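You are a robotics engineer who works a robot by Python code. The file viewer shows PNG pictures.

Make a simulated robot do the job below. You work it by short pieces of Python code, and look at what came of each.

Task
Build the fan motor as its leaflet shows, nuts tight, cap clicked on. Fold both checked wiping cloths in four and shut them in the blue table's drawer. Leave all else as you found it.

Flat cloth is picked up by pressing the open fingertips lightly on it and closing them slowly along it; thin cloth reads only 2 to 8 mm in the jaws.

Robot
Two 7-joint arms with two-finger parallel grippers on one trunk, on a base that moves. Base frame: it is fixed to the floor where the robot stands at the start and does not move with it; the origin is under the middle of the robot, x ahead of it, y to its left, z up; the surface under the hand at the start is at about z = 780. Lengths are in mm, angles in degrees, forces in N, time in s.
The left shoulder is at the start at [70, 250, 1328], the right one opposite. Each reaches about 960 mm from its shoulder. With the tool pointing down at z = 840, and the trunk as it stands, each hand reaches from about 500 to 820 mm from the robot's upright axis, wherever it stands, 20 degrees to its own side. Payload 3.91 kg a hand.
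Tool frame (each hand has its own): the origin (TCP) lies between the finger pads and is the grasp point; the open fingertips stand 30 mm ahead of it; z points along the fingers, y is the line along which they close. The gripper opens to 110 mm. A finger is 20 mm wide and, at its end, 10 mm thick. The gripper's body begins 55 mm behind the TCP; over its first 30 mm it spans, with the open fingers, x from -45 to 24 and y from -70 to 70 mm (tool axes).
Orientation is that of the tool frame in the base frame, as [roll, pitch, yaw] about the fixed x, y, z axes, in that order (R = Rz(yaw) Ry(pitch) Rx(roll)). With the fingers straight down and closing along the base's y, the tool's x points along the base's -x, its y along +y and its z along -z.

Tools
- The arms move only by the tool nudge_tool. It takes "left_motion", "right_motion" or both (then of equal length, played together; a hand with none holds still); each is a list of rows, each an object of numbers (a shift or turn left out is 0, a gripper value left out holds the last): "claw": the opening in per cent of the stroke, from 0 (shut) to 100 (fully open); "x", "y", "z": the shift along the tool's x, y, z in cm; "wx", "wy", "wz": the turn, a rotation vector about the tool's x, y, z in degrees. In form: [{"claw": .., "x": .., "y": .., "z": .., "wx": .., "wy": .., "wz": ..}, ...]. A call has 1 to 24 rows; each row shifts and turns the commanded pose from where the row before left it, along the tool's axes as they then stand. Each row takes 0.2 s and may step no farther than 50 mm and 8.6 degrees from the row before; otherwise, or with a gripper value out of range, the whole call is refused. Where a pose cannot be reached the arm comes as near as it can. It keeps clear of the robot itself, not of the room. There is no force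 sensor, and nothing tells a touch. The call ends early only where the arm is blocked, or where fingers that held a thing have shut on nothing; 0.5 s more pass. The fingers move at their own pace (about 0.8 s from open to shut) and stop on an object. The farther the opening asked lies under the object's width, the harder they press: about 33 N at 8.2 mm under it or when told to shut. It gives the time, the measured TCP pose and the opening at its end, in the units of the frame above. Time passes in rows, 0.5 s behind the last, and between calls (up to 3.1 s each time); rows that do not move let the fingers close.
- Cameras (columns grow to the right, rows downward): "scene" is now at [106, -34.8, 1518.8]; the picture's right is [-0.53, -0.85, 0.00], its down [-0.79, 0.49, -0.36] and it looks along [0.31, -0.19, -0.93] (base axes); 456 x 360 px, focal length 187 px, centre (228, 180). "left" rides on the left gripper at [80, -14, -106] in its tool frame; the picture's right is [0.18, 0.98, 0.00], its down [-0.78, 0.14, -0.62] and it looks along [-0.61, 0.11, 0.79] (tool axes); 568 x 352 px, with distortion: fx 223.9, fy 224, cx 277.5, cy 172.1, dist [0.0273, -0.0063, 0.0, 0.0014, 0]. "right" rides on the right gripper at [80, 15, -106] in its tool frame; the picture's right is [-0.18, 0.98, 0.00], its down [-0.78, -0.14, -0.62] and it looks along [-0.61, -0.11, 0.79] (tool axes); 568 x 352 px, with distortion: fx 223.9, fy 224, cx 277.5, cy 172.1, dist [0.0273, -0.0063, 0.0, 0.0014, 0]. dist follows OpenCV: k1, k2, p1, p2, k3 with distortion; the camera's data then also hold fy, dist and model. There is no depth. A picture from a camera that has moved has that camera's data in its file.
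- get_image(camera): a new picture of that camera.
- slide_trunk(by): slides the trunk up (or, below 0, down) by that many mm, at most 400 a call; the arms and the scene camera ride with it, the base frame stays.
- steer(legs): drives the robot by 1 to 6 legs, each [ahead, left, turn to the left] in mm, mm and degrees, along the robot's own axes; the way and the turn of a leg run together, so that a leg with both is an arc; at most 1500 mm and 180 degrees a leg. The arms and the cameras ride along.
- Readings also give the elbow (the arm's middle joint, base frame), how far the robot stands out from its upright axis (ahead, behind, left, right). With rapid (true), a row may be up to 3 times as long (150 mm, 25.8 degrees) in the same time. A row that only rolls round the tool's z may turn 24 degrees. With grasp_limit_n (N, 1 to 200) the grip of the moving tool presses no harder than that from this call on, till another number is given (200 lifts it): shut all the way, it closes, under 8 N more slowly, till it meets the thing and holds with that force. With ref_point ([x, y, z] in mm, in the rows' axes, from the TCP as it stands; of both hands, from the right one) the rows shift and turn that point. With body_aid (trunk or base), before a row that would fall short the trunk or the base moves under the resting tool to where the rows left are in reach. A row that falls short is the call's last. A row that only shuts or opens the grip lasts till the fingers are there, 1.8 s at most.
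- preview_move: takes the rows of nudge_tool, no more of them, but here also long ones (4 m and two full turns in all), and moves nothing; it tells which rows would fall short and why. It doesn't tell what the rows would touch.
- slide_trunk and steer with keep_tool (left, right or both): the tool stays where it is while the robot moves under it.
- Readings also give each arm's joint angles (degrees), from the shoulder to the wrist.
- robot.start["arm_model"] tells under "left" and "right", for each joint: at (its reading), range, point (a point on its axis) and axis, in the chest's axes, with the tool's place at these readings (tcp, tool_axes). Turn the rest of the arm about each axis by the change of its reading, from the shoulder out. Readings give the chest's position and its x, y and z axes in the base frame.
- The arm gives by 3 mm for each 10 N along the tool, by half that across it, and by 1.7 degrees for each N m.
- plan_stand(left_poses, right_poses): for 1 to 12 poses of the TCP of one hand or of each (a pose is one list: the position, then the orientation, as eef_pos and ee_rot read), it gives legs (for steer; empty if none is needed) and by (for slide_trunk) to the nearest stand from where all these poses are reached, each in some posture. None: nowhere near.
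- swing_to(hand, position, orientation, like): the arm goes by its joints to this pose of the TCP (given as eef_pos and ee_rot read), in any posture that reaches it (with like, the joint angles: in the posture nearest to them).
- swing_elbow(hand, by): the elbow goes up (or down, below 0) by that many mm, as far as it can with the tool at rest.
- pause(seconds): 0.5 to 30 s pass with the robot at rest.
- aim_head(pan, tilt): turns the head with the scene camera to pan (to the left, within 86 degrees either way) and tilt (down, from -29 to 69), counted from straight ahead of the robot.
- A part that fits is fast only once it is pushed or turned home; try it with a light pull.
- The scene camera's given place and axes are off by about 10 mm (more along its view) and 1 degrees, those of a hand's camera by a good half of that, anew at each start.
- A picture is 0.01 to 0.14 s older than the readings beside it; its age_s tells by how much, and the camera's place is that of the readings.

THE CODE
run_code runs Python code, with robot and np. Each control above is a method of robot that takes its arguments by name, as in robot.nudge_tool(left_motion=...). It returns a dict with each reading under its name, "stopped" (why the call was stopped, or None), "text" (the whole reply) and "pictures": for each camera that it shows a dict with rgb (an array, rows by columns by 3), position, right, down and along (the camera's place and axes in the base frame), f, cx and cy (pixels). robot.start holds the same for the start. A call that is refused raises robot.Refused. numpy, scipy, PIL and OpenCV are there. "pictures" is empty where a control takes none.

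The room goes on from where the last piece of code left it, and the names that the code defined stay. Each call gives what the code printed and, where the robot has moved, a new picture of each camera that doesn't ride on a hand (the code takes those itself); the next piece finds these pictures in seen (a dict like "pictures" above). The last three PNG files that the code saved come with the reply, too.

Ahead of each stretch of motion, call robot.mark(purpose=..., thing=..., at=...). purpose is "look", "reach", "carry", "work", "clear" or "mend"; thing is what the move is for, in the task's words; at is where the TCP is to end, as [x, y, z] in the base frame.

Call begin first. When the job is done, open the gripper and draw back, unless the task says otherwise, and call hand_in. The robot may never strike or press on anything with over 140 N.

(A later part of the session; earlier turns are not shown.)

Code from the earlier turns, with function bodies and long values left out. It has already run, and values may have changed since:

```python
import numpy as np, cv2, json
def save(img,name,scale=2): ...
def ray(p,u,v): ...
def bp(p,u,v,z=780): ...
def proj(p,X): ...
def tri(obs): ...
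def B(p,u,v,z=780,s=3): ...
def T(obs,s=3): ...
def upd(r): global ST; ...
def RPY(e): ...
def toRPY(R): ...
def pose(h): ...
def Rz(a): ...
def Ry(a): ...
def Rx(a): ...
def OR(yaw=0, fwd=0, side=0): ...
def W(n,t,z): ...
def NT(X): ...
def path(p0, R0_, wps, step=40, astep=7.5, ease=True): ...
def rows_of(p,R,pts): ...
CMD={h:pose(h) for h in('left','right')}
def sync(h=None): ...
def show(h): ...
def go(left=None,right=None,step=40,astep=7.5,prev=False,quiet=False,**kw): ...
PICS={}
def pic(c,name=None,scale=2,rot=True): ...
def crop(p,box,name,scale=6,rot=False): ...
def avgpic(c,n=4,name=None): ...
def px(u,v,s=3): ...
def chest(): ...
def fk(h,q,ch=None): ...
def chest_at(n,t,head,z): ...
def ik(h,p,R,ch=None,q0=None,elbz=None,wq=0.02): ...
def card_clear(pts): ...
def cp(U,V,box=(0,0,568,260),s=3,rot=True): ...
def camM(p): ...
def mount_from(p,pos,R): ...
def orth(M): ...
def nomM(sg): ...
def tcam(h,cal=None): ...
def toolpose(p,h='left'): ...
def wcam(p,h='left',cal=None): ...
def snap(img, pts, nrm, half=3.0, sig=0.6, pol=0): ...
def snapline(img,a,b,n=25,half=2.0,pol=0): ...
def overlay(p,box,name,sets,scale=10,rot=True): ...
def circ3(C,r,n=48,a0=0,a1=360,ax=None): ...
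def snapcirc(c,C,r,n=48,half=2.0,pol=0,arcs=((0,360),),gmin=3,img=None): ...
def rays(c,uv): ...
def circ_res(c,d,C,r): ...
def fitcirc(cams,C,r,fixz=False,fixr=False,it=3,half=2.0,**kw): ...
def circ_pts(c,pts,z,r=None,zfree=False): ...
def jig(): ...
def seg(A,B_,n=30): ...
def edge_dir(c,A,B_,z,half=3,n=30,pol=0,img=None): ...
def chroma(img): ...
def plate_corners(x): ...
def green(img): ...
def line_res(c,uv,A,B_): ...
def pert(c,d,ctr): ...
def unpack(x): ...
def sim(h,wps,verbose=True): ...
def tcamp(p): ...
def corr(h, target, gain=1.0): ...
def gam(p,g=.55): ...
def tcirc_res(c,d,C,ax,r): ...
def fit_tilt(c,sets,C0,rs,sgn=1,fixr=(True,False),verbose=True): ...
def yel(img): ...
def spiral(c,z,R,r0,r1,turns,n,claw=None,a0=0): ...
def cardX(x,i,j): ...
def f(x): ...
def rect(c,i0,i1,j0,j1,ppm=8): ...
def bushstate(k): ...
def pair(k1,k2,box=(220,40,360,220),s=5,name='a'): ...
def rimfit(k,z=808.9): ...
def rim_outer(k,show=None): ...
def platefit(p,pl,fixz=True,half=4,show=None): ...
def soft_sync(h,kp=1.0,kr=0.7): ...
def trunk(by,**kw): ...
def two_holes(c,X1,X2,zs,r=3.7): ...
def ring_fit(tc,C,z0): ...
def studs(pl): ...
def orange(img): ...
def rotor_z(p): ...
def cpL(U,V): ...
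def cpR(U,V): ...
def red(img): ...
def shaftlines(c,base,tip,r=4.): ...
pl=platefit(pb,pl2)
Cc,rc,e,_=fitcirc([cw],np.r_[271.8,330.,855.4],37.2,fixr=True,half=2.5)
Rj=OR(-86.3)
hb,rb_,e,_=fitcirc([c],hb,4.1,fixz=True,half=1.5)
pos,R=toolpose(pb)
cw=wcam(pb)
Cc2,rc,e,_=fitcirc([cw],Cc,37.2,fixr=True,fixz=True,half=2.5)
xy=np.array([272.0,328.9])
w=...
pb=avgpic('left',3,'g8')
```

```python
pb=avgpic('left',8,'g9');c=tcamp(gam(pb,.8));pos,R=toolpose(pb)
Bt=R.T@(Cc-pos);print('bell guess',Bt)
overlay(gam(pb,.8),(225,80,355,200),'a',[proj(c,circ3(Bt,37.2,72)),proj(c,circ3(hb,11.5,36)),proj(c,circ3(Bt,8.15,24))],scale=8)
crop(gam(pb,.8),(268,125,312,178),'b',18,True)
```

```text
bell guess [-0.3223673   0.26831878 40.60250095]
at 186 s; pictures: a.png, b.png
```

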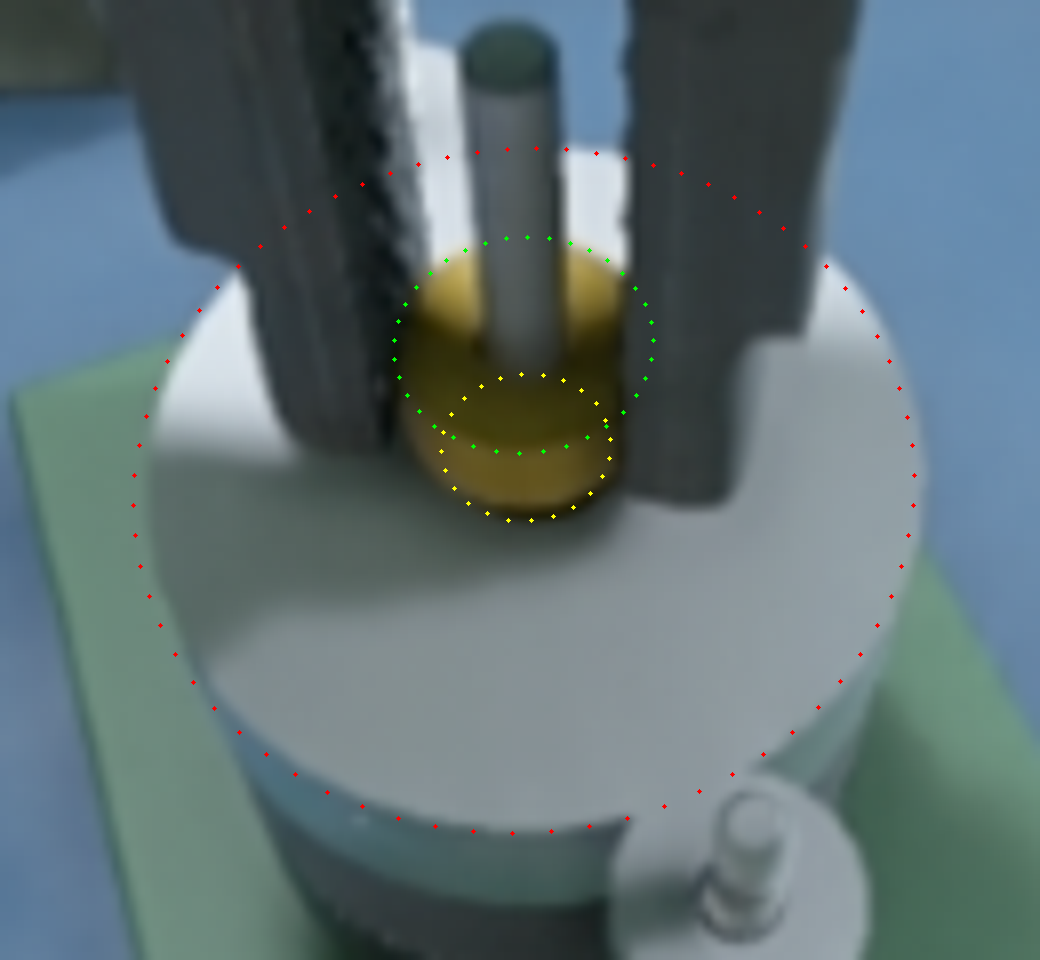

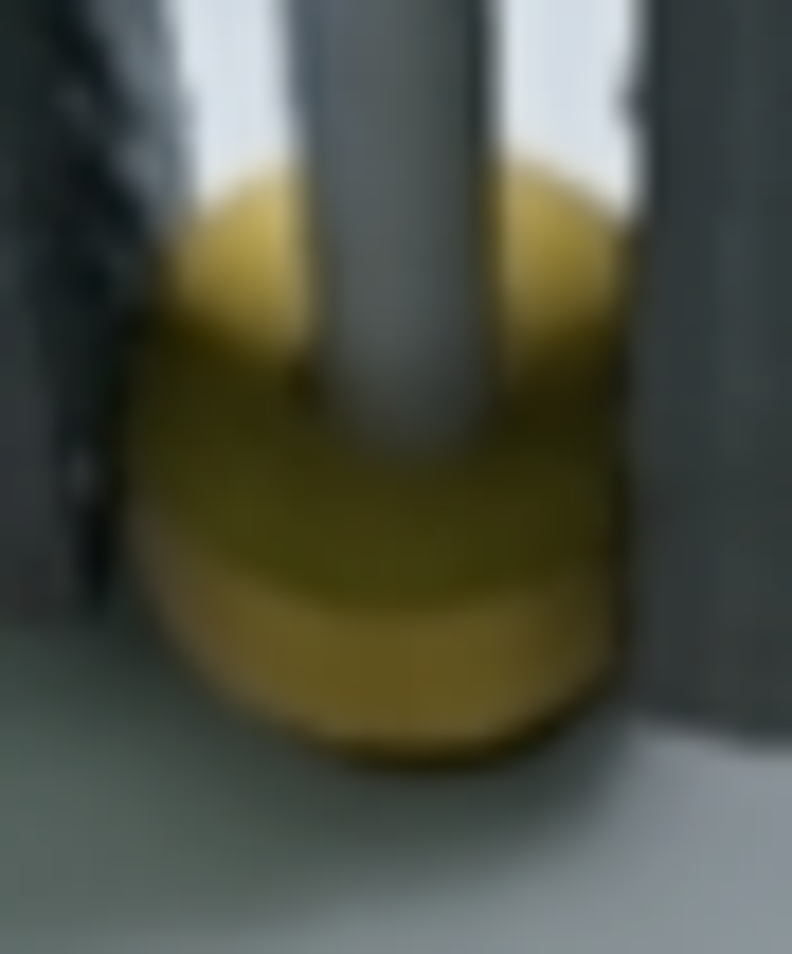

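```python
def bellfit(p,guess):
    c=tcamp(gam(p,.8))
    arcs=((-105,-42),(-15,55),(85,118),(193,201))
    C,r,e,E=fitcirc([c],guess,37.2,fixr=True,half=2.5,arcs=arcs,n=120,gmin=2)
    C2,r2,e2,E2=fitcirc([c],np.r_[C[:2],guess[2]],37.2,fixz=True,half=2.5,arcs=arcs,n=120,gmin=2)
    return C,e,C2,r2,e2,E
for k in('g6','g7','g8','g9'):
    pos,R=toolpose(PICS[k]);gs=R.T@(np.r_[271.5,329.5,855.4]-pos)
    C,e,C2,r2,e2,E=bellfit(PICS[k],gs);print(k,C.round(2),round(e,2),C2.round(2),round(r2,2),'world',(pos+R@C2).round(2))
overlay(gam(pb,.8),(225,80,355,200),'a',[proj(c,circ3(C,37.2,72)),E[0],proj(c,circ3(C,8.15,24))],scale=8)
Cf_,rf_,e,E=fitcirc([c],hb,11.5,fixz=True,half=1.5,arcs=((-60,50),(125,150),(195,222)),n=80,gmin=1.5);print('flange top',Cf_,rf_,e)
Cg_,rg_,e,E2=fitcirc([c],hb+[0,0,10],rf_,fixr=True,fixz=True,half=1.5,arcs=((-60,60),),n=80,gmin=1.5,pol=-1);print('flange bottom',Cg_,rg_,e)
overlay(gam(pb,.8),(268,125,312,178),'b',[E[0],E2[0],proj(c,circ3(Cf_,rf_)),proj(c,circ3(C,8.15,36))],scale=18)
```

```text
g6 [-1.48 -0.51 41.28] 0.22 [-1.53 -0.49 41.38] 37.22 world [271.61 329.29 855.4 ]
g7 [-0.5  -0.25 40.52] 0.21 [-0.59 -0.23 40.67] 37.24 world [271.58 329.34 855.4 ]
g8 [-0.75 -0.69 40.4 ] 0.25 [-0.83 -0.67 40.56] 37.23 world [271.69 329.2  855.4 ]
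g9 [-0.76 -0.68 40.47] 0.26 [-0.81 -0.67 40.56] 37.22 world [271.69 329.23 855.4 ]
flange top [-1.04972196 -0.05105616 23.3       ] 11.229177169285528 0.21295477029439772
flange bottom [-1.01511053  0.15688187 33.30000465] 11.229118008219661 0.2211342567540079
at 186 s; pictures: a.png, b.png
```

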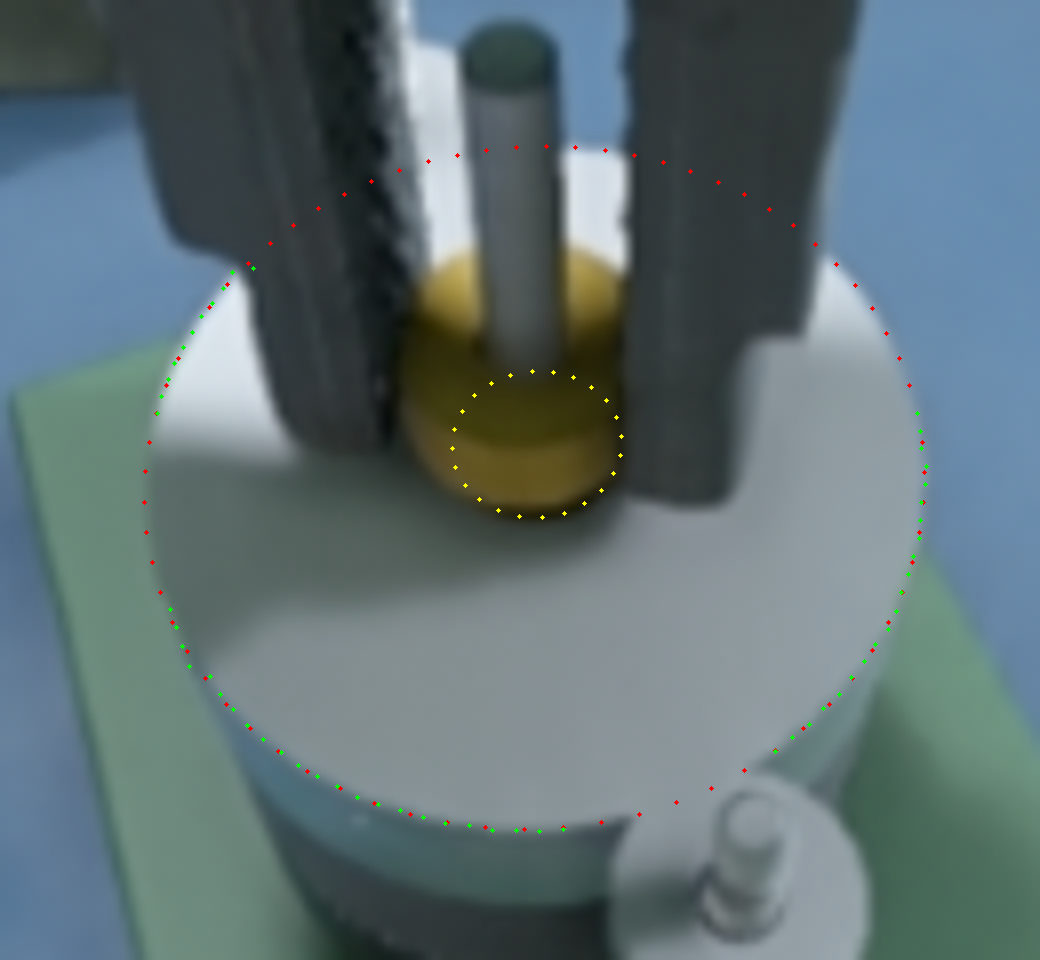

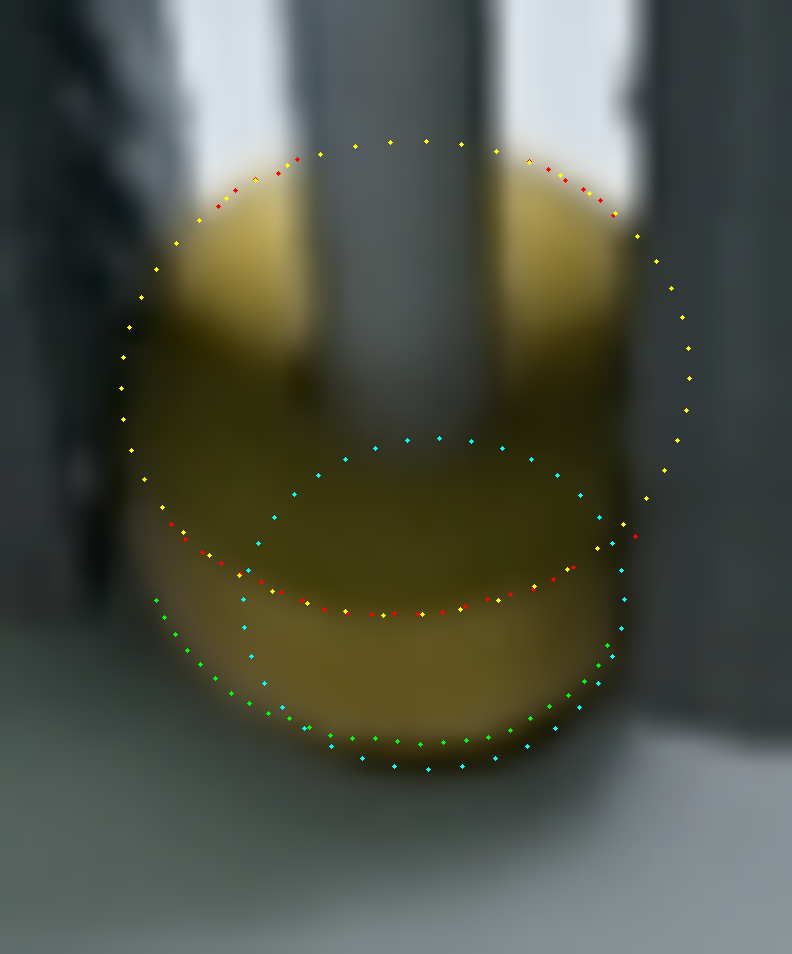

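```python
xy0=CMD['left'][0][:2].copy();xy=np.array([271.0,328.8])
go(left=[(np.r_[xy0,896.5],Rj,None),(np.r_[xy,897.],Rj,None),(np.r_[xy,896.5],Rj,None),(np.r_[xy,893.8],Rj,None,1.5)])
pb=avgpic('left',3,'g10');pos,R=toolpose(pb);gs=R.T@(np.r_[271.6,329.3,855.4]-pos)
print(bellfit(pb,gs)[:4])
```

```text
left pos [271.5 330.4 896.1] NT [349.1 247.  896.1] rpy [-179.9, 0.1, 93.6] w 20.5 | meas-cmd [0.5 1.6 2.3] [-0.1  0.1 -0.1] q [36.1, 80.9, -104.8, 128.3, 28.7, -49.8, -8.2] elb [205.2, 594.8, 1337.9]
(array([-1.30766006,  0.40125411, 40.39393867]), 0.17795399738126455, array([-1.32294588,  0.42022792, 40.41424389]), np.float64(37.2073484921401))
at 187 s; pictures: scene
```

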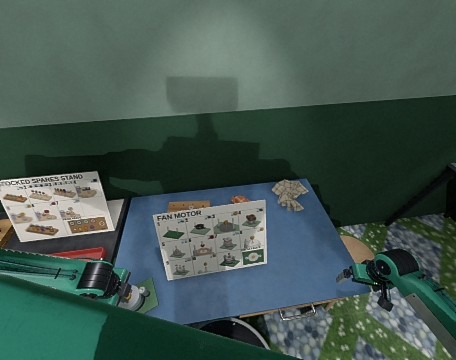

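```python
robot.mark(purpose='work',thing='second bush',at=[272.,330.,889.])
def twist(cxy,z0,z1,yaw0,yaw1,n,hoff,r=0.0,turns=1,a0=0):
    out=[]
    for i in range(1,n+1):
        s=i/n;Ry_=OR(yaw0+(yaw1-yaw0)*s);a=np.radians(a0)+2*np.pi*turns*s
        rr=r*min(1,3*s,3*(1-s)) 
        out.append((np.r_[np.array(cxy)-(Ry_@np.r_[hoff[:2],0])[:2]+rr*np.array([np.cos(a),np.sin(a)]),z0+(z1-z0)*min(1,2*s)],Ry_,None))
    return out
ho=np.array([-1.3,0.1])
cxy=np.array([271.2,328.9])+(Rj@np.r_[ho,0])[:2]
go(left=twist(cxy,893.8,892.8,-86.3,-126.3,10,ho,r=0.7,turns=1.5))
pb=avgpic('left',3,'g11')
pair('g10','g11',(250,110,330,200),6)
```

```text
left pos [271.9 330.8 894.5] NT [349.6 247.3 894.5] rpy [-179.8, -0.1, 53.7] w 20.5 | meas-cmd [-0.2  2.1  1.7] [0.2 0.1 0. ] q [38.7, 80.4, -107.5, 128.1, 28.5, -50.0, -47.5] elb [208.9, 594.1, 1337.9]
at 189 s; pictures: scene, a.png
```

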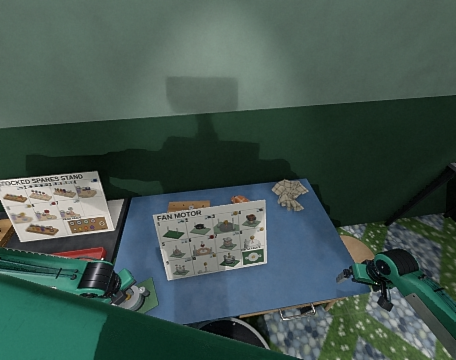

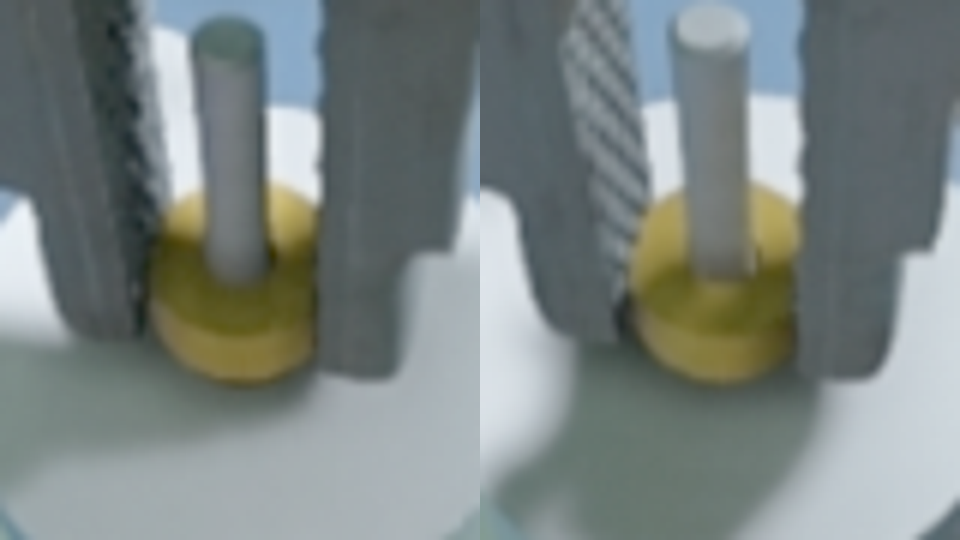

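```python
w=[]
for i in range(1,11):
    s=i/10;Ry_=OR(-126.3+60*s);w.append((np.r_[cxy-(Ry_@np.r_[ho,0])[:2],892.8-5.3*min(1,1.3*s)],Ry_,None))
go(left=w)
pb=avgpic('left',3,'g12')
pair('g11','g12',(250,110,330,200),6)
pos,R=toolpose(pb);print(bellfit(pb,R.T@(np.r_[271.6,329.3,855.4]-pos))[:4])
```

```text
left pos [271.2 330.8 891.6] NT [348.9 247.5 891.6] rpy [179.9, -0.2, 113.3] w 20.5 | meas-cmd [0.4 2.  4.1] [ 0.2 -0.  -0.4] q [34.1, 80.3, -103.1, 127.6, 28.1, -50.0, 11.7] elb [205.1, 594.1, 1334.0]
(array([-2.08509797,  0.55588078, 35.80409867]), 0.3627240212656803, array([-2.19568386,  0.58340615, 35.97818544]), np.float64(37.248216514419184))
at 192 s; pictures: scene, a.png
```

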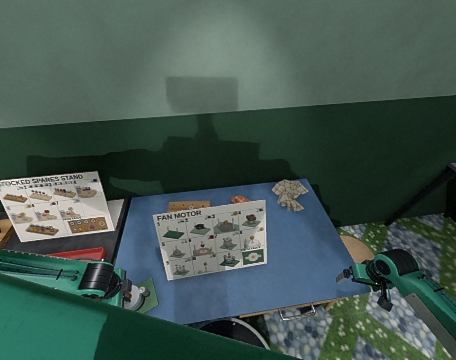

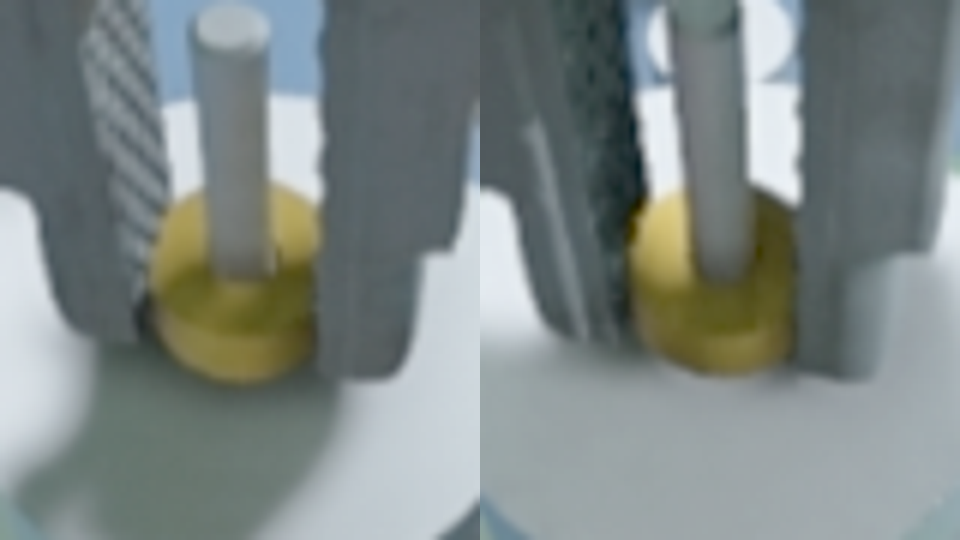

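```python
ho2=np.array([-2.0,0.4]);Rc=CMD['left'][1];cxy=CMD['left'][0][:2]+(Rc@np.r_[ho2,0])[:2]+[0.2,0.3]
w=[]
for i in range(1,7):
    s=i/6;Ry_=OR(-66.3-25*s);w.append((np.r_[cxy-(Ry_@np.r_[ho2,0])[:2],887.5-2*min(1,2*s)],Ry_,None))
go(left=w)
pb=avgpic('left',3,'g13')
pair('g12','g13',(250,110,330,200),6)
pos,R=toolpose(pb);print(bellfit(pb,R.T@(np.r_[271.6,329.3,855.4]-pos))[:4])
```

```text
left pos [271.8 330.7 890.1] NT [349.4 247.3 890.1] rpy [-179.9, -0.2, 88.9] w 20.5 | meas-cmd [0.  1.3 4.6] [0.2 0.1 0.2] q [35.9, 80.0, -104.9, 127.3, 28.3, -49.7, -12.7] elb [208.0, 592.9, 1334.1]
(array([-2.14000911,  0.0893038 , 34.38473534]), 0.22831788159876382, array([-2.15794661,  0.09305751, 34.41389628]), np.float64(37.206207646708904))
at 193 s; pictures: scene, a.png
```

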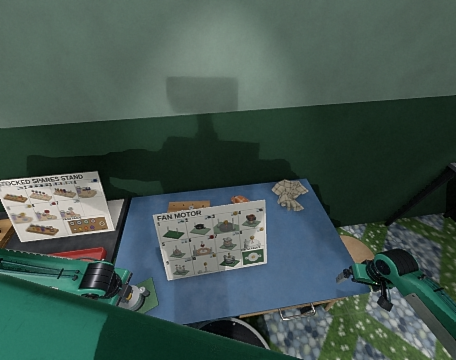

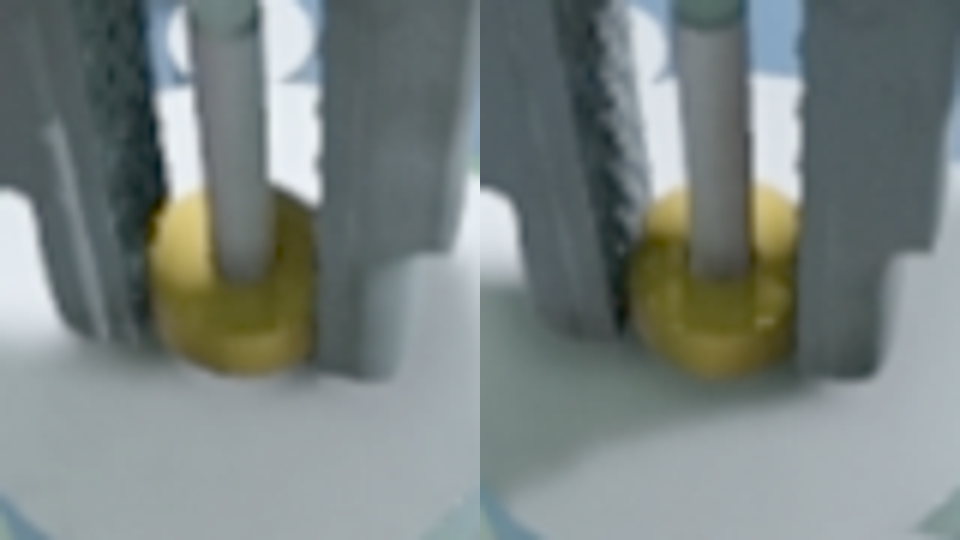

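```python
w=[]
for i in range(1,6):
    s=i/5;Ry_=OR(-91.3+20*s);w.append((np.r_[cxy-(Ry_@np.r_[ho2,0])[:2],885.5-1*min(1,2*s)],Ry_,None))
go(left=w)
pb=avgpic('left',3,'g14')
pos,R=toolpose(pb);print(bellfit(pb,R.T@(np.r_[271.6,329.3,855.4]-pos))[:4])
```

```text
left pos [271.  330.2 889.7] NT [348.5 247.  889.7] rpy [179.9, -0.1, 108.4] w 20.5 | meas-cmd [-0.1  1.   5.2] [ 0.1 -0.1 -0.3] q [33.0, 80.1, -102.1, 127.3, 28.0, -49.8, 6.6] elb [205.2, 594.0, 1332.0]
(array([-1.77059677,  0.87460298, 33.95514223]), 0.28113822386746484, array([-1.75223589,  0.87587375, 33.93905216]), np.float64(37.19300198223637))
at 194 s; pictures: scene
```

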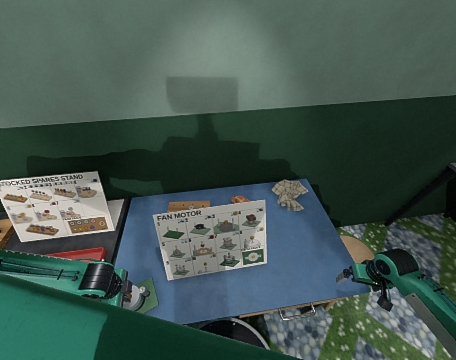

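```python
robot.mark(purpose='clear',thing='second bush',at=[272.,329.,950.])
Rc=CMD['left'][1];xy=CMD['left'][0][:2].copy()
go(left=[(np.r_[xy,889.5],Rc,32),(np.r_[xy,892.],Rc,34),(np.r_[xy,950.],Rc,38,35.)])
pb=avgpic('left',4,'g15');pl=platefit(pb,pl);cw=wcam(gam(pb,.8))
Cc3,rc,e,_=fitcirc([cw],np.r_[271.6,329.3,855.4],37.2,fixr=True,half=2.5);print('bell',Cc3,e)
Cf,rf,e,_=fitcirc([cw],np.r_[Cc3[:2],865.5],11.4,fixz=True,half=1.5);print('flange at 865.5',Cf,rf,e)
overlay(gam(pb,.8),(260,70,325,160),'a',[proj(cw,circ3(Cc3+[0,0,10],11.4,36)),proj(cw,circ3(Cc3,11.4,36))],scale=11)
crop(gam(pb,.7),(200,0,380,200),'b',5,True)
```

```text
left pos [272.1 331.2 950.2] NT [349.9 247.7 950.2] rpy [-179.9, -0.2, 108.8] w 38.5 | meas-cmd [1.  2.  0.2] [0.2 0.2 0.1] q [35.5, 87.2, -99.2, 135.8, 33.4, -53.5, 2.8] elb [181.0, 604.0, 1374.9]
plate [349.3 246.6 788.5] yaw -54.30 rms 0.11 [(0, 46), (1, 32), (2, 4), (3, 46)]
bell [272.41013407 329.22149385 855.2509135 ] 0.23259592828637815
flange at 865.5 [271.84530401 329.13008625 865.5       ] 11.420988898560818 0.3342210322654502
at 196 s; pictures: scene, a.png, b.png
```

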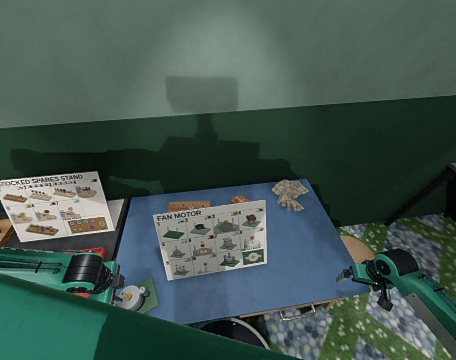

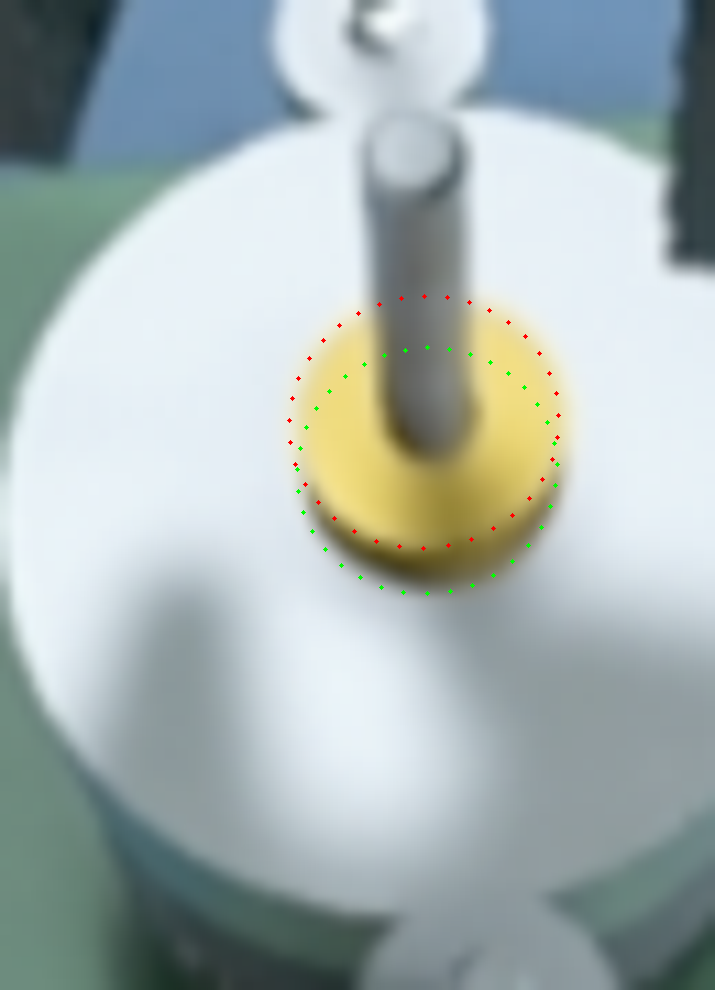

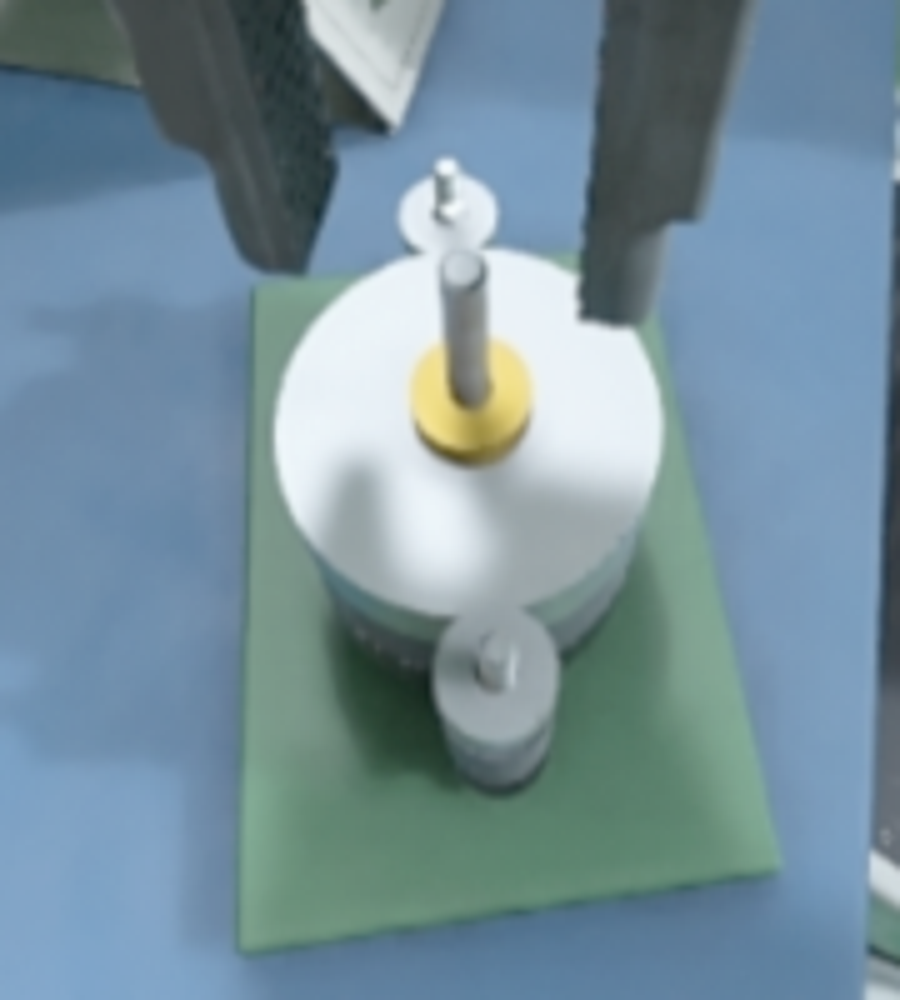

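```python
print([ (j['range']) for j in robot.start['arm_model']['left']['joints']] if 'joints' in robot.start['arm_model']['left'] else robot.start['arm_model']['left'])
# stud tips from several views
b=(200,0,380,200)
oA=[(wcam(PICS['f5']),*cp(402,652,b,5)),(wcam(PICS['g15']),*cp(495,650,b,5)),(wcam(PICS['g9']),*cp(752,822,(225,80,355,200),8)),(wcam(PICS['e7']),*cp(567,765,(220,40,360,200),6)),(wcam(PICS['e6']),*cp(608,730,(220,70,360,230),6))]
oB=[(wcam(PICS['f5']),*cp(509,173,b,5)),(wcam(PICS['g15']),*cp(445,167,b,5))]
SA,res=tri(oA);print(SA,res);print(tri(oB),[bp(c_,u,v,SA[2]) for c_,u,v in oB],studs(pl))
c=tcamp(PICS['g9'])
def onx(c,u,v,x):
    d=ray(c,u,v);return (c['position']+d*(x-c['position'][0])/d[0]).round(1)
bx=(225,80,355,200)
for U,V in((625,495),(728,503),(745,340),(805,333),(862,0),(628,0)): print(onx(c,*cp(U,V,bx,8),10))
c=tcamp(PICS['e1']);bx=(200,40,380,240)
for U,V in((497,510),(560,510),(598,405),(635,160),(648,150),(490,110)): print(onx(c,*cp(U,V,bx,5),10))
```

```text
{'at': [35.75, 10.49, -72.57, 97.23, 36.85, -97.63, 74.28], 'range': [[-66.0, 170.0], [-23.0, 147.0], [-147.0, 147.0], [2.0, 144.0], [-164.0, 164.0], [-115.0, 115.0], [-172.0, 172.0]], 'point': [[66.5, 176.4, 0.2], [66.5, 252.0, 0.1], [135.7, 273.7, -95.5], [304.1, 305.5, -317.8], [348.3, 193.9, -317.4], [416.0, -46.0, -283.1], [416.6, -46.0, -338.1]], 'axis': [[0.0, -1.0, 0.0015], [0.81, 0.0009, 0.5864], [-0.5766, -0.1808, 0.7968], [-0.7409, -0.2954, -0.6032], [-0.2691, 0.9534, -0.1364], [-0.9619, -0.2731, -0.0115], [-0.012, 0.0003, 0.9999]], 'slides': [False, False, False, False, False, False, False], 'tcp': [418.2, -46.0, -473.1], 'tool_axes': [[-0.9999, -0.0023, -0.012], [-0.0023, 1.0, -0.0003], [0.012, -0.0003, -0.9999]]}
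[244.12708281 368.07551689 877.11647356] [array([-0. ,  0.2]), array([-0.6, -0.1]), array([-0.5, -0.1]), array([ 0.7, -0.8]), array([0.3, 0.9])]
(array([297.92549662, 293.65524773, 875.64101222]), [array([-0. ,  0.1]), array([-0. , -0.1])]) [array([297.09583533, 294.46300776, 877.11647356]), array([297.379915  , 294.46938916, 877.11647356])] (array([244.53318964, 367.42641268, 874.8       ]), array([298.22196968, 292.71687582, 874.8       ]))
[ 10.  -11.1  28.4]
[ 10.  -20.1  27. ]
[ 10.  -20.    1.9]
[ 10.  -24.4  -0.2]
[ 10.  -24.7 -34.8]
[ 10.  -10.9 -32.4]
[10.  -8.5 29.5]
[ 10.  -17.3  26.7]
[ 10.  -20.8   0.1]
[ 10.  -21.6 -39.4]
[ 10.  -22.6 -40.7]
[ 10.   -8.4 -43.2]
at 196 s; pictures: none, as the robot has not moved
```

```python
Rr=OR(-72)
wp=[(W(420,252,950),Rr,None),(W(540,255,945),Rr,None),(W(680,215,935),Rr,40),(W(712,120,905),Rr,40),(W(715.5,77.3,875),Rr,40)]
sim('left',wp+[(W(715.5,77.3,830),Rr,40)])
robot.mark(purpose='reach',thing='first nut',at=[float(v) for v in W(715.5,77.3,831)])
go(left=wp)
pb=avgpic('left',4,'h0')
crop(gam(pb,.7),(200,40,380,240),'a',5,True)
```

```text
end q [ 53.  40. -87.  65.  71. -59. -37.] err 0.0 elbow [ 499.4  307.1 1214.3] min card clearance 78
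left pos [670.8 263.9 875.2] NT [716.7  77.5 875.2] rpy [180.0, 0.0, 108.0] w 38.5 | meas-cmd [1.1 0.5 0.2] [ 0. -0.  0.] q [56.7, 44.2, -88.8, 73.2, 72.2, -62.2, -34.0] elb [400.2, 450.0, 1243.9]
at 199 s; pictures: scene, a.png
```

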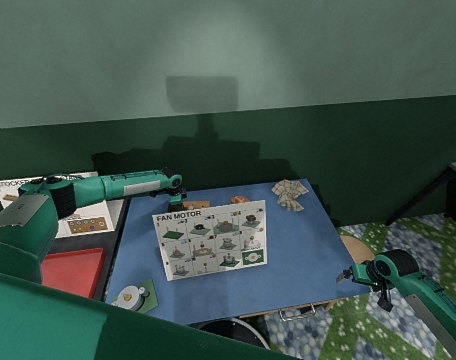

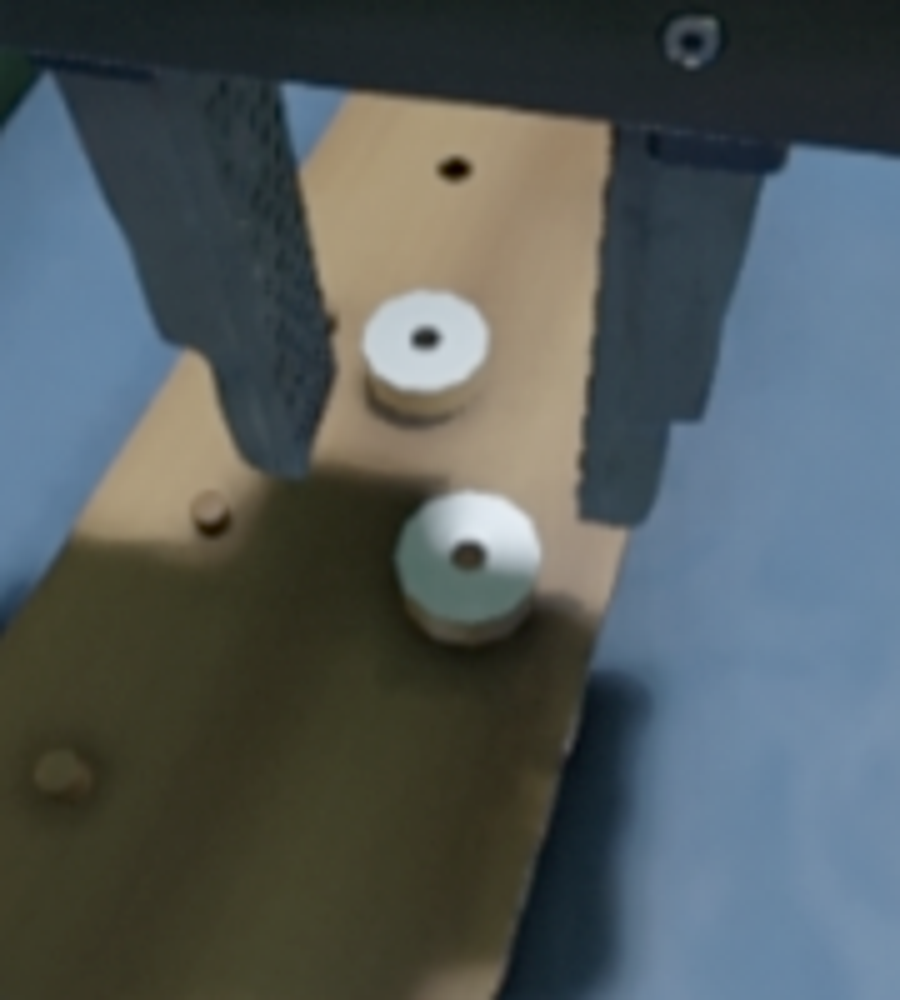

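```python
cw=wcam(gam(pb,.8));box=(200,40,380,240);c0=wcam(gam(PICS['g0'],.8))
NA,res=tri([(cw,*cp(468,555,box,5)),(c0,*cp(805,476,box,5))]);print(NT(NA),res)
NAc,rn,e,_=fitcirc([cw,c0],NA,12,half=2);print('nutA',NT(NAc),rn,e)
NB=bp(cw,*cp(426,338,box,5),NAc[2]);print('nutB',NT(NB))
def polyfit12(c,C,r):
    e=snapcirc(c,C,r,n=120,half=2.0,gmin=3);X=np.array([bp(c,u,v,C[2]) for u,v in e])-C
    a=np.arctan2(X[:,1],X[:,0]);rr=np.hypot(X[:,0],X[:,1]);out=[]
    for N in(6,8,10,12,14,16):
        A=np.c_[np.ones_like(a),np.cos(a),np.sin(a),np.cos(2*a),np.sin(2*a),np.cos(N*a),np.sin(N*a)]
        k=np.linalg.lstsq(A,rr,rcond=None)[0];out.append((N,round(k[0],2),round(np.hypot(k[5],k[6]),3),round(np.degrees(np.arctan2(k[6],k[5]))/N,1)))
    return out
print(polyfit12(cw,NAc,rn));print(polyfit12(c0,NAc,rn));print(polyfit12(cw,NB,rn))
overlay(gam(pb,.8),(262,100,312,190),'a',[proj(cw,circ3(NAc,rn,24)),proj(cw,circ3(NAc-[0,0,10],rn,24)),proj(cw,circ3(NB,rn,24)),proj(cw,circ3(NB-[0,0,10],rn,24))],scale=12)
```

```text
[715.4  76.8 807.4] [array([-0. , -0.2]), array([0. , 0.2])]
nutA [715.5  76.4 806.5] 12.466443667464937 0.35730942117260667
nutB [735.3  31.7 806.5]
[(6, np.float64(12.46), np.float64(0.02), np.float64(4.2)), (8, np.float64(12.46), np.float64(0.039), np.float64(8.0)), (10, np.float64(12.46), np.float64(0.008), np.float64(4.8)), (12, np.float64(12.46), np.float64(0.13), np.float64(1.8)), (14, np.float64(12.46), np.float64(0.04), np.float64(5.1)), (16, np.float64(12.46), np.float64(0.02), np.float64(2.8))]
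[(6, np.float64(12.45), np.float64(0.04), np.float64(-8.0)), (8, np.float64(12.45), np.float64(0.043), np.float64(-6.6)), (10, np.float64(12.45), np.float64(0.028), np.float64(-15.9)), (12, np.float64(12.45), np.float64(0.132), np.float64(1.7)), (14, np.float64(12.45), np.float64(0.035), np.float64(-10.1)), (16, np.float64(12.45), np.float64(0.019), np.float64(4.0))]
[(6, np.float64(12.47), np.float64(0.025), np.float64(14.4)), (8, np.float64(12.47), np.float64(0.025), np.float64(-14.2)), (10, np.float64(12.47), np.float64(0.039), np.float64(-16.1)), (12, np.float64(12.47), np.float64(0.118), np.float64(8.1)), (14, np.float64(12.47), np.float64(0.046), np.float64(-4.9)), (16, np.float64(12.47), np.float64(0.008), np.float64(7.0))]
at 199 s; pictures: a.png
```

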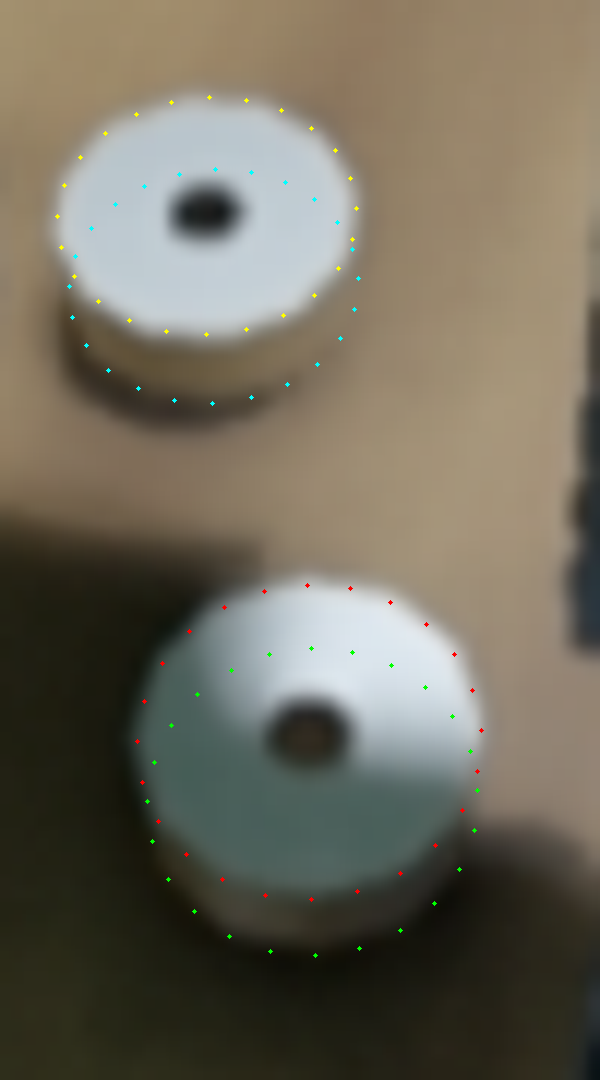

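```python
Rr=OR(-73.2);NAc=(NAc+NA)/2
g=np.r_[NAc[:2]-[0.5,0.6],831.0]
go(left=[(g+[0,0,15],Rr,37),(g,Rr,35,10.)])
pa=avgpic('left',3,'h1');ca=wcam(gam(pa,.8))
C2,r2,e,_=fitcirc([cw,ca,c0],NAc,12.46,half=2);print('nut',NT(C2),r2,e)
pos,R=toolpose(pa);print('in tool',R.T@(C2-pos))
overlay(gam(pa,.7),(250,120,330,190),'a',[proj(ca,circ3(C2,3.2,20)),proj(ca,circ3(C2,r2)),proj(ca,circ3(C2-[0,0,10],r2))],scale=11)
```

```text
left pos [669.5 263.1 831.5] NT [715.2  77.1 831.5] rpy [-179.9, 0.1, 106.9] w 35.5 | meas-cmd [0.1 1.1 0.5] [-0.1  0.1  0.1] q [53.4, 40.7, -88.6, 66.5, 71.8, -58.6, -37.5] elb [401.1, 431.0, 1221.2]
nut [715.5  76.4 807.3] 12.385738295250752 0.46688350934927575
in tool [-0.67802046  0.42494101 24.07355779]
at 200 s; pictures: scene, a.png
```

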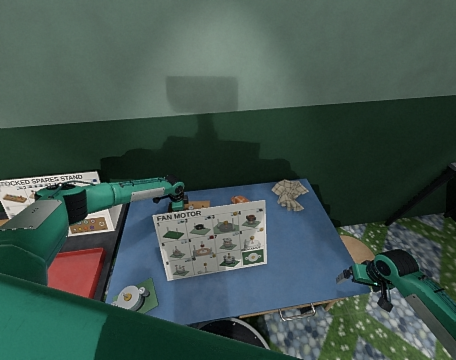

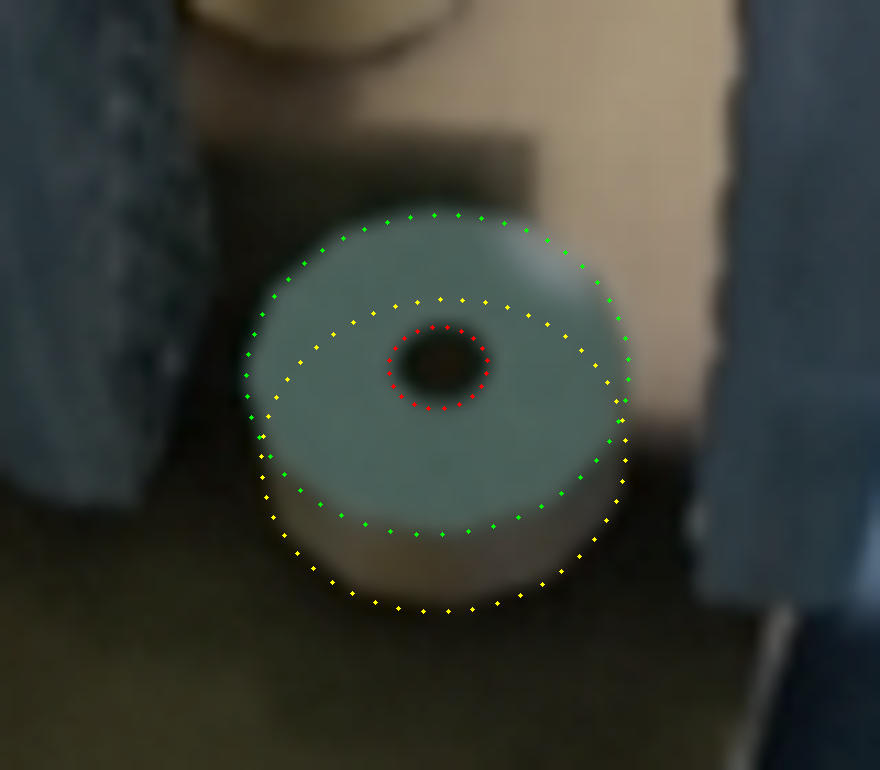

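```python
g=g+[0.2,-0.3,0.8]
go(left=[(g,Rr,0)])
pa=avgpic('left',3,'h2');c=tcamp(gam(pa,.8));pos,R=toolpose(pa);zt=pos[2]-C2[2]
hn,rh,e,_=fitcirc([c],[-0.5,0,zt],3.2,fixz=True,half=1.5);print(hn,rh,e)
SA=np.array([244.3,367.9,876.5]);SB=np.array([297.8,293.6,876.2])
wpA=[(g+[0,0,20],Rr,None,15.),(W(712,110,895),Rr,None),(W(680,215,935),OR(-65),None),(W(560,262,950),OR(-20),None),(W(450,285,950),OR(35),None),(np.r_[SA[:2],940.],OR(88),None)]
sim('left',wpA)
go(left=wpA,prev=True)
```

```text
left pos [670.4 262.1 832.4] NT [715.8  75.9 832.4] rpy [-179.9, 0.0, 106.9] w 23.8 | meas-cmd [0.8 0.4 0.6] [-0.   0.1  0.1] q [53.5, 40.6, -88.6, 66.4, 71.8, -58.8, -37.5] elb [402.0, 429.8, 1221.1]
[-1.43469846  0.54170747 24.92117356] 2.987026955287212 0.07191622011828609
end q [  32.   92. -102.  134.   29.  -46.  161.] err 0.0 elbow [ 317.7  544.2 1399.5] min card clearance 86
10 rows: every row is in reach
at 201 s; pictures: scene
```

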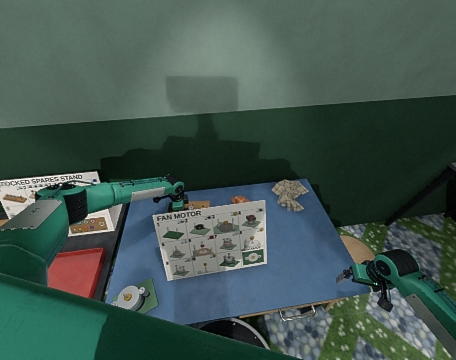

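```python
c1=wcam(gam(PICS['h1'],.8));c2=wcam(gam(PICS['h2'],.8))
print(toolpose(PICS['h1'])[0],toolpose(PICS['h2'])[0])
for cc in(c1,c2):
    print(fitcirc([cc],C2,3.1,fixz=True,half=2)[:3], fitcirc([cc],NB,3.1,fixz=True,half=2)[:3])
overlay(gam(PICS['h1'],.7),(255,120,325,200),'a',[proj(c1,circ3(C2,3.2,20)),proj(c1,circ3(C2,r2)),proj(c1,circ3(C2-[0,0,9],r2))],scale=11)
overlay(gam(PICS['h2'],.7),(255,120,325,200),'b',[proj(c2,circ3(C2,3.2,20)),proj(c2,circ3(C2,r2)),proj(c2,circ3(C2-[0,0,9],r2))],scale=11)
```

```text
[669.37784159 263.03596454 831.3837484 ] [670.19156254 262.46917904 832.23103681]
(array([669.87648752, 262.09114261, 807.30986325]), np.float64(2.9557327247191556), 0.0709639067716969) (array([701.09058196, 224.36314574, 806.5351258 ]), np.float64(2.686806805456825), 0.08507145693898714)
(array([671.09487811, 261.26010585, 807.30986325]), np.float64(2.981493246676889), 0.06833133746708736) (array([701.16114091, 224.2909366 , 806.5351258 ]), np.float64(2.642914790731552), 0.10749716327500933)
at 201 s; pictures: a.png, b.png
```

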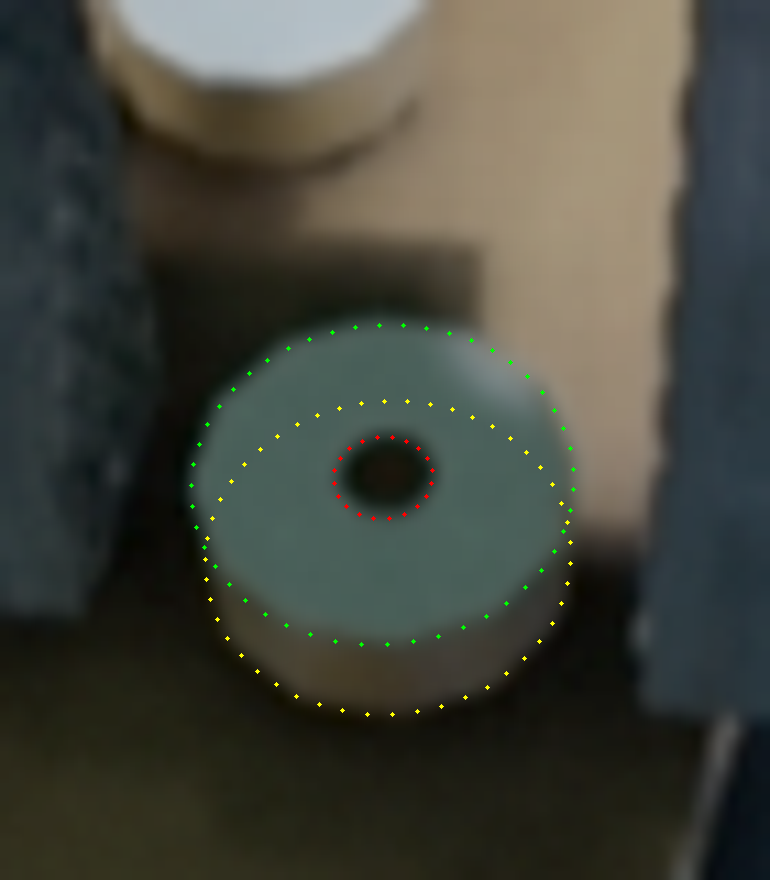

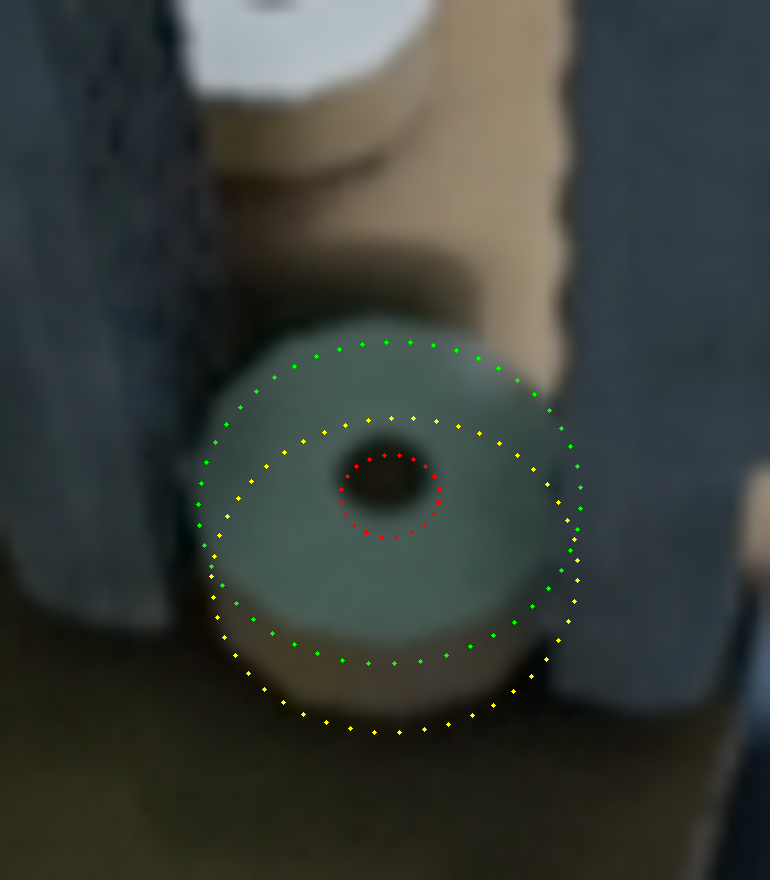

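```python
hn,rh,e,_=fitcirc([c],[-0.9,0.4,24.1],3.1,fixz=True,half=1.5);print(hn,rh,e)
robot.mark(purpose='carry',thing='first nut',at=[float(SA[0]),float(SA[1]),909.])
wpA[-1]=(np.r_[SA[:2]-[0.5,1.5],938.],OR(88),None,25.)
go(left=wpA,astep=8.4)
pb=avgpic('left',4,'h3');cw=wcam(gam(pb,.8));c=tcamp(gam(pb,.8));pos,R=toolpose(pb)
print(fitcirc([c],hn,3.1,fixz=True,half=1.5)[:3]);pl3=platefit(pb,pl)
overlay(gam(pb,.7),(230,70,350,230),'a',[proj(cw,circ3(SA,3,16)),proj(cw,circ3(np.r_[SA[:2],855.4],11,24)),proj(c,circ3(hn,3.1,16))],scale=7)
```

```text
[-0.90154719  0.3969985  24.1       ] 2.9649418910125855 0.07126684592636216
left pos [244.7 368.7 938.3] NT [333.3 291.1 938.3] rpy [180.0, -0.2, -92.1] w 23.8 | meas-cmd [0.9 2.3 0.3] [-0.2  0.  -0.1] q [27.6, 91.9, -97.3, 133.3, 29.2, -45.2, 161.2] elb [162.0, 607.0, 1400.8]
(array([-0.99477634,  0.19767333, 24.1       ]), np.float64(3.095141106284173), 0.08700519550537904)
plate [349.3 249.  788.5] yaw -54.21 rms 0.10 [(0, 30), (1, 29), (3, 25)]
at 207 s; pictures: scene, a.png
```

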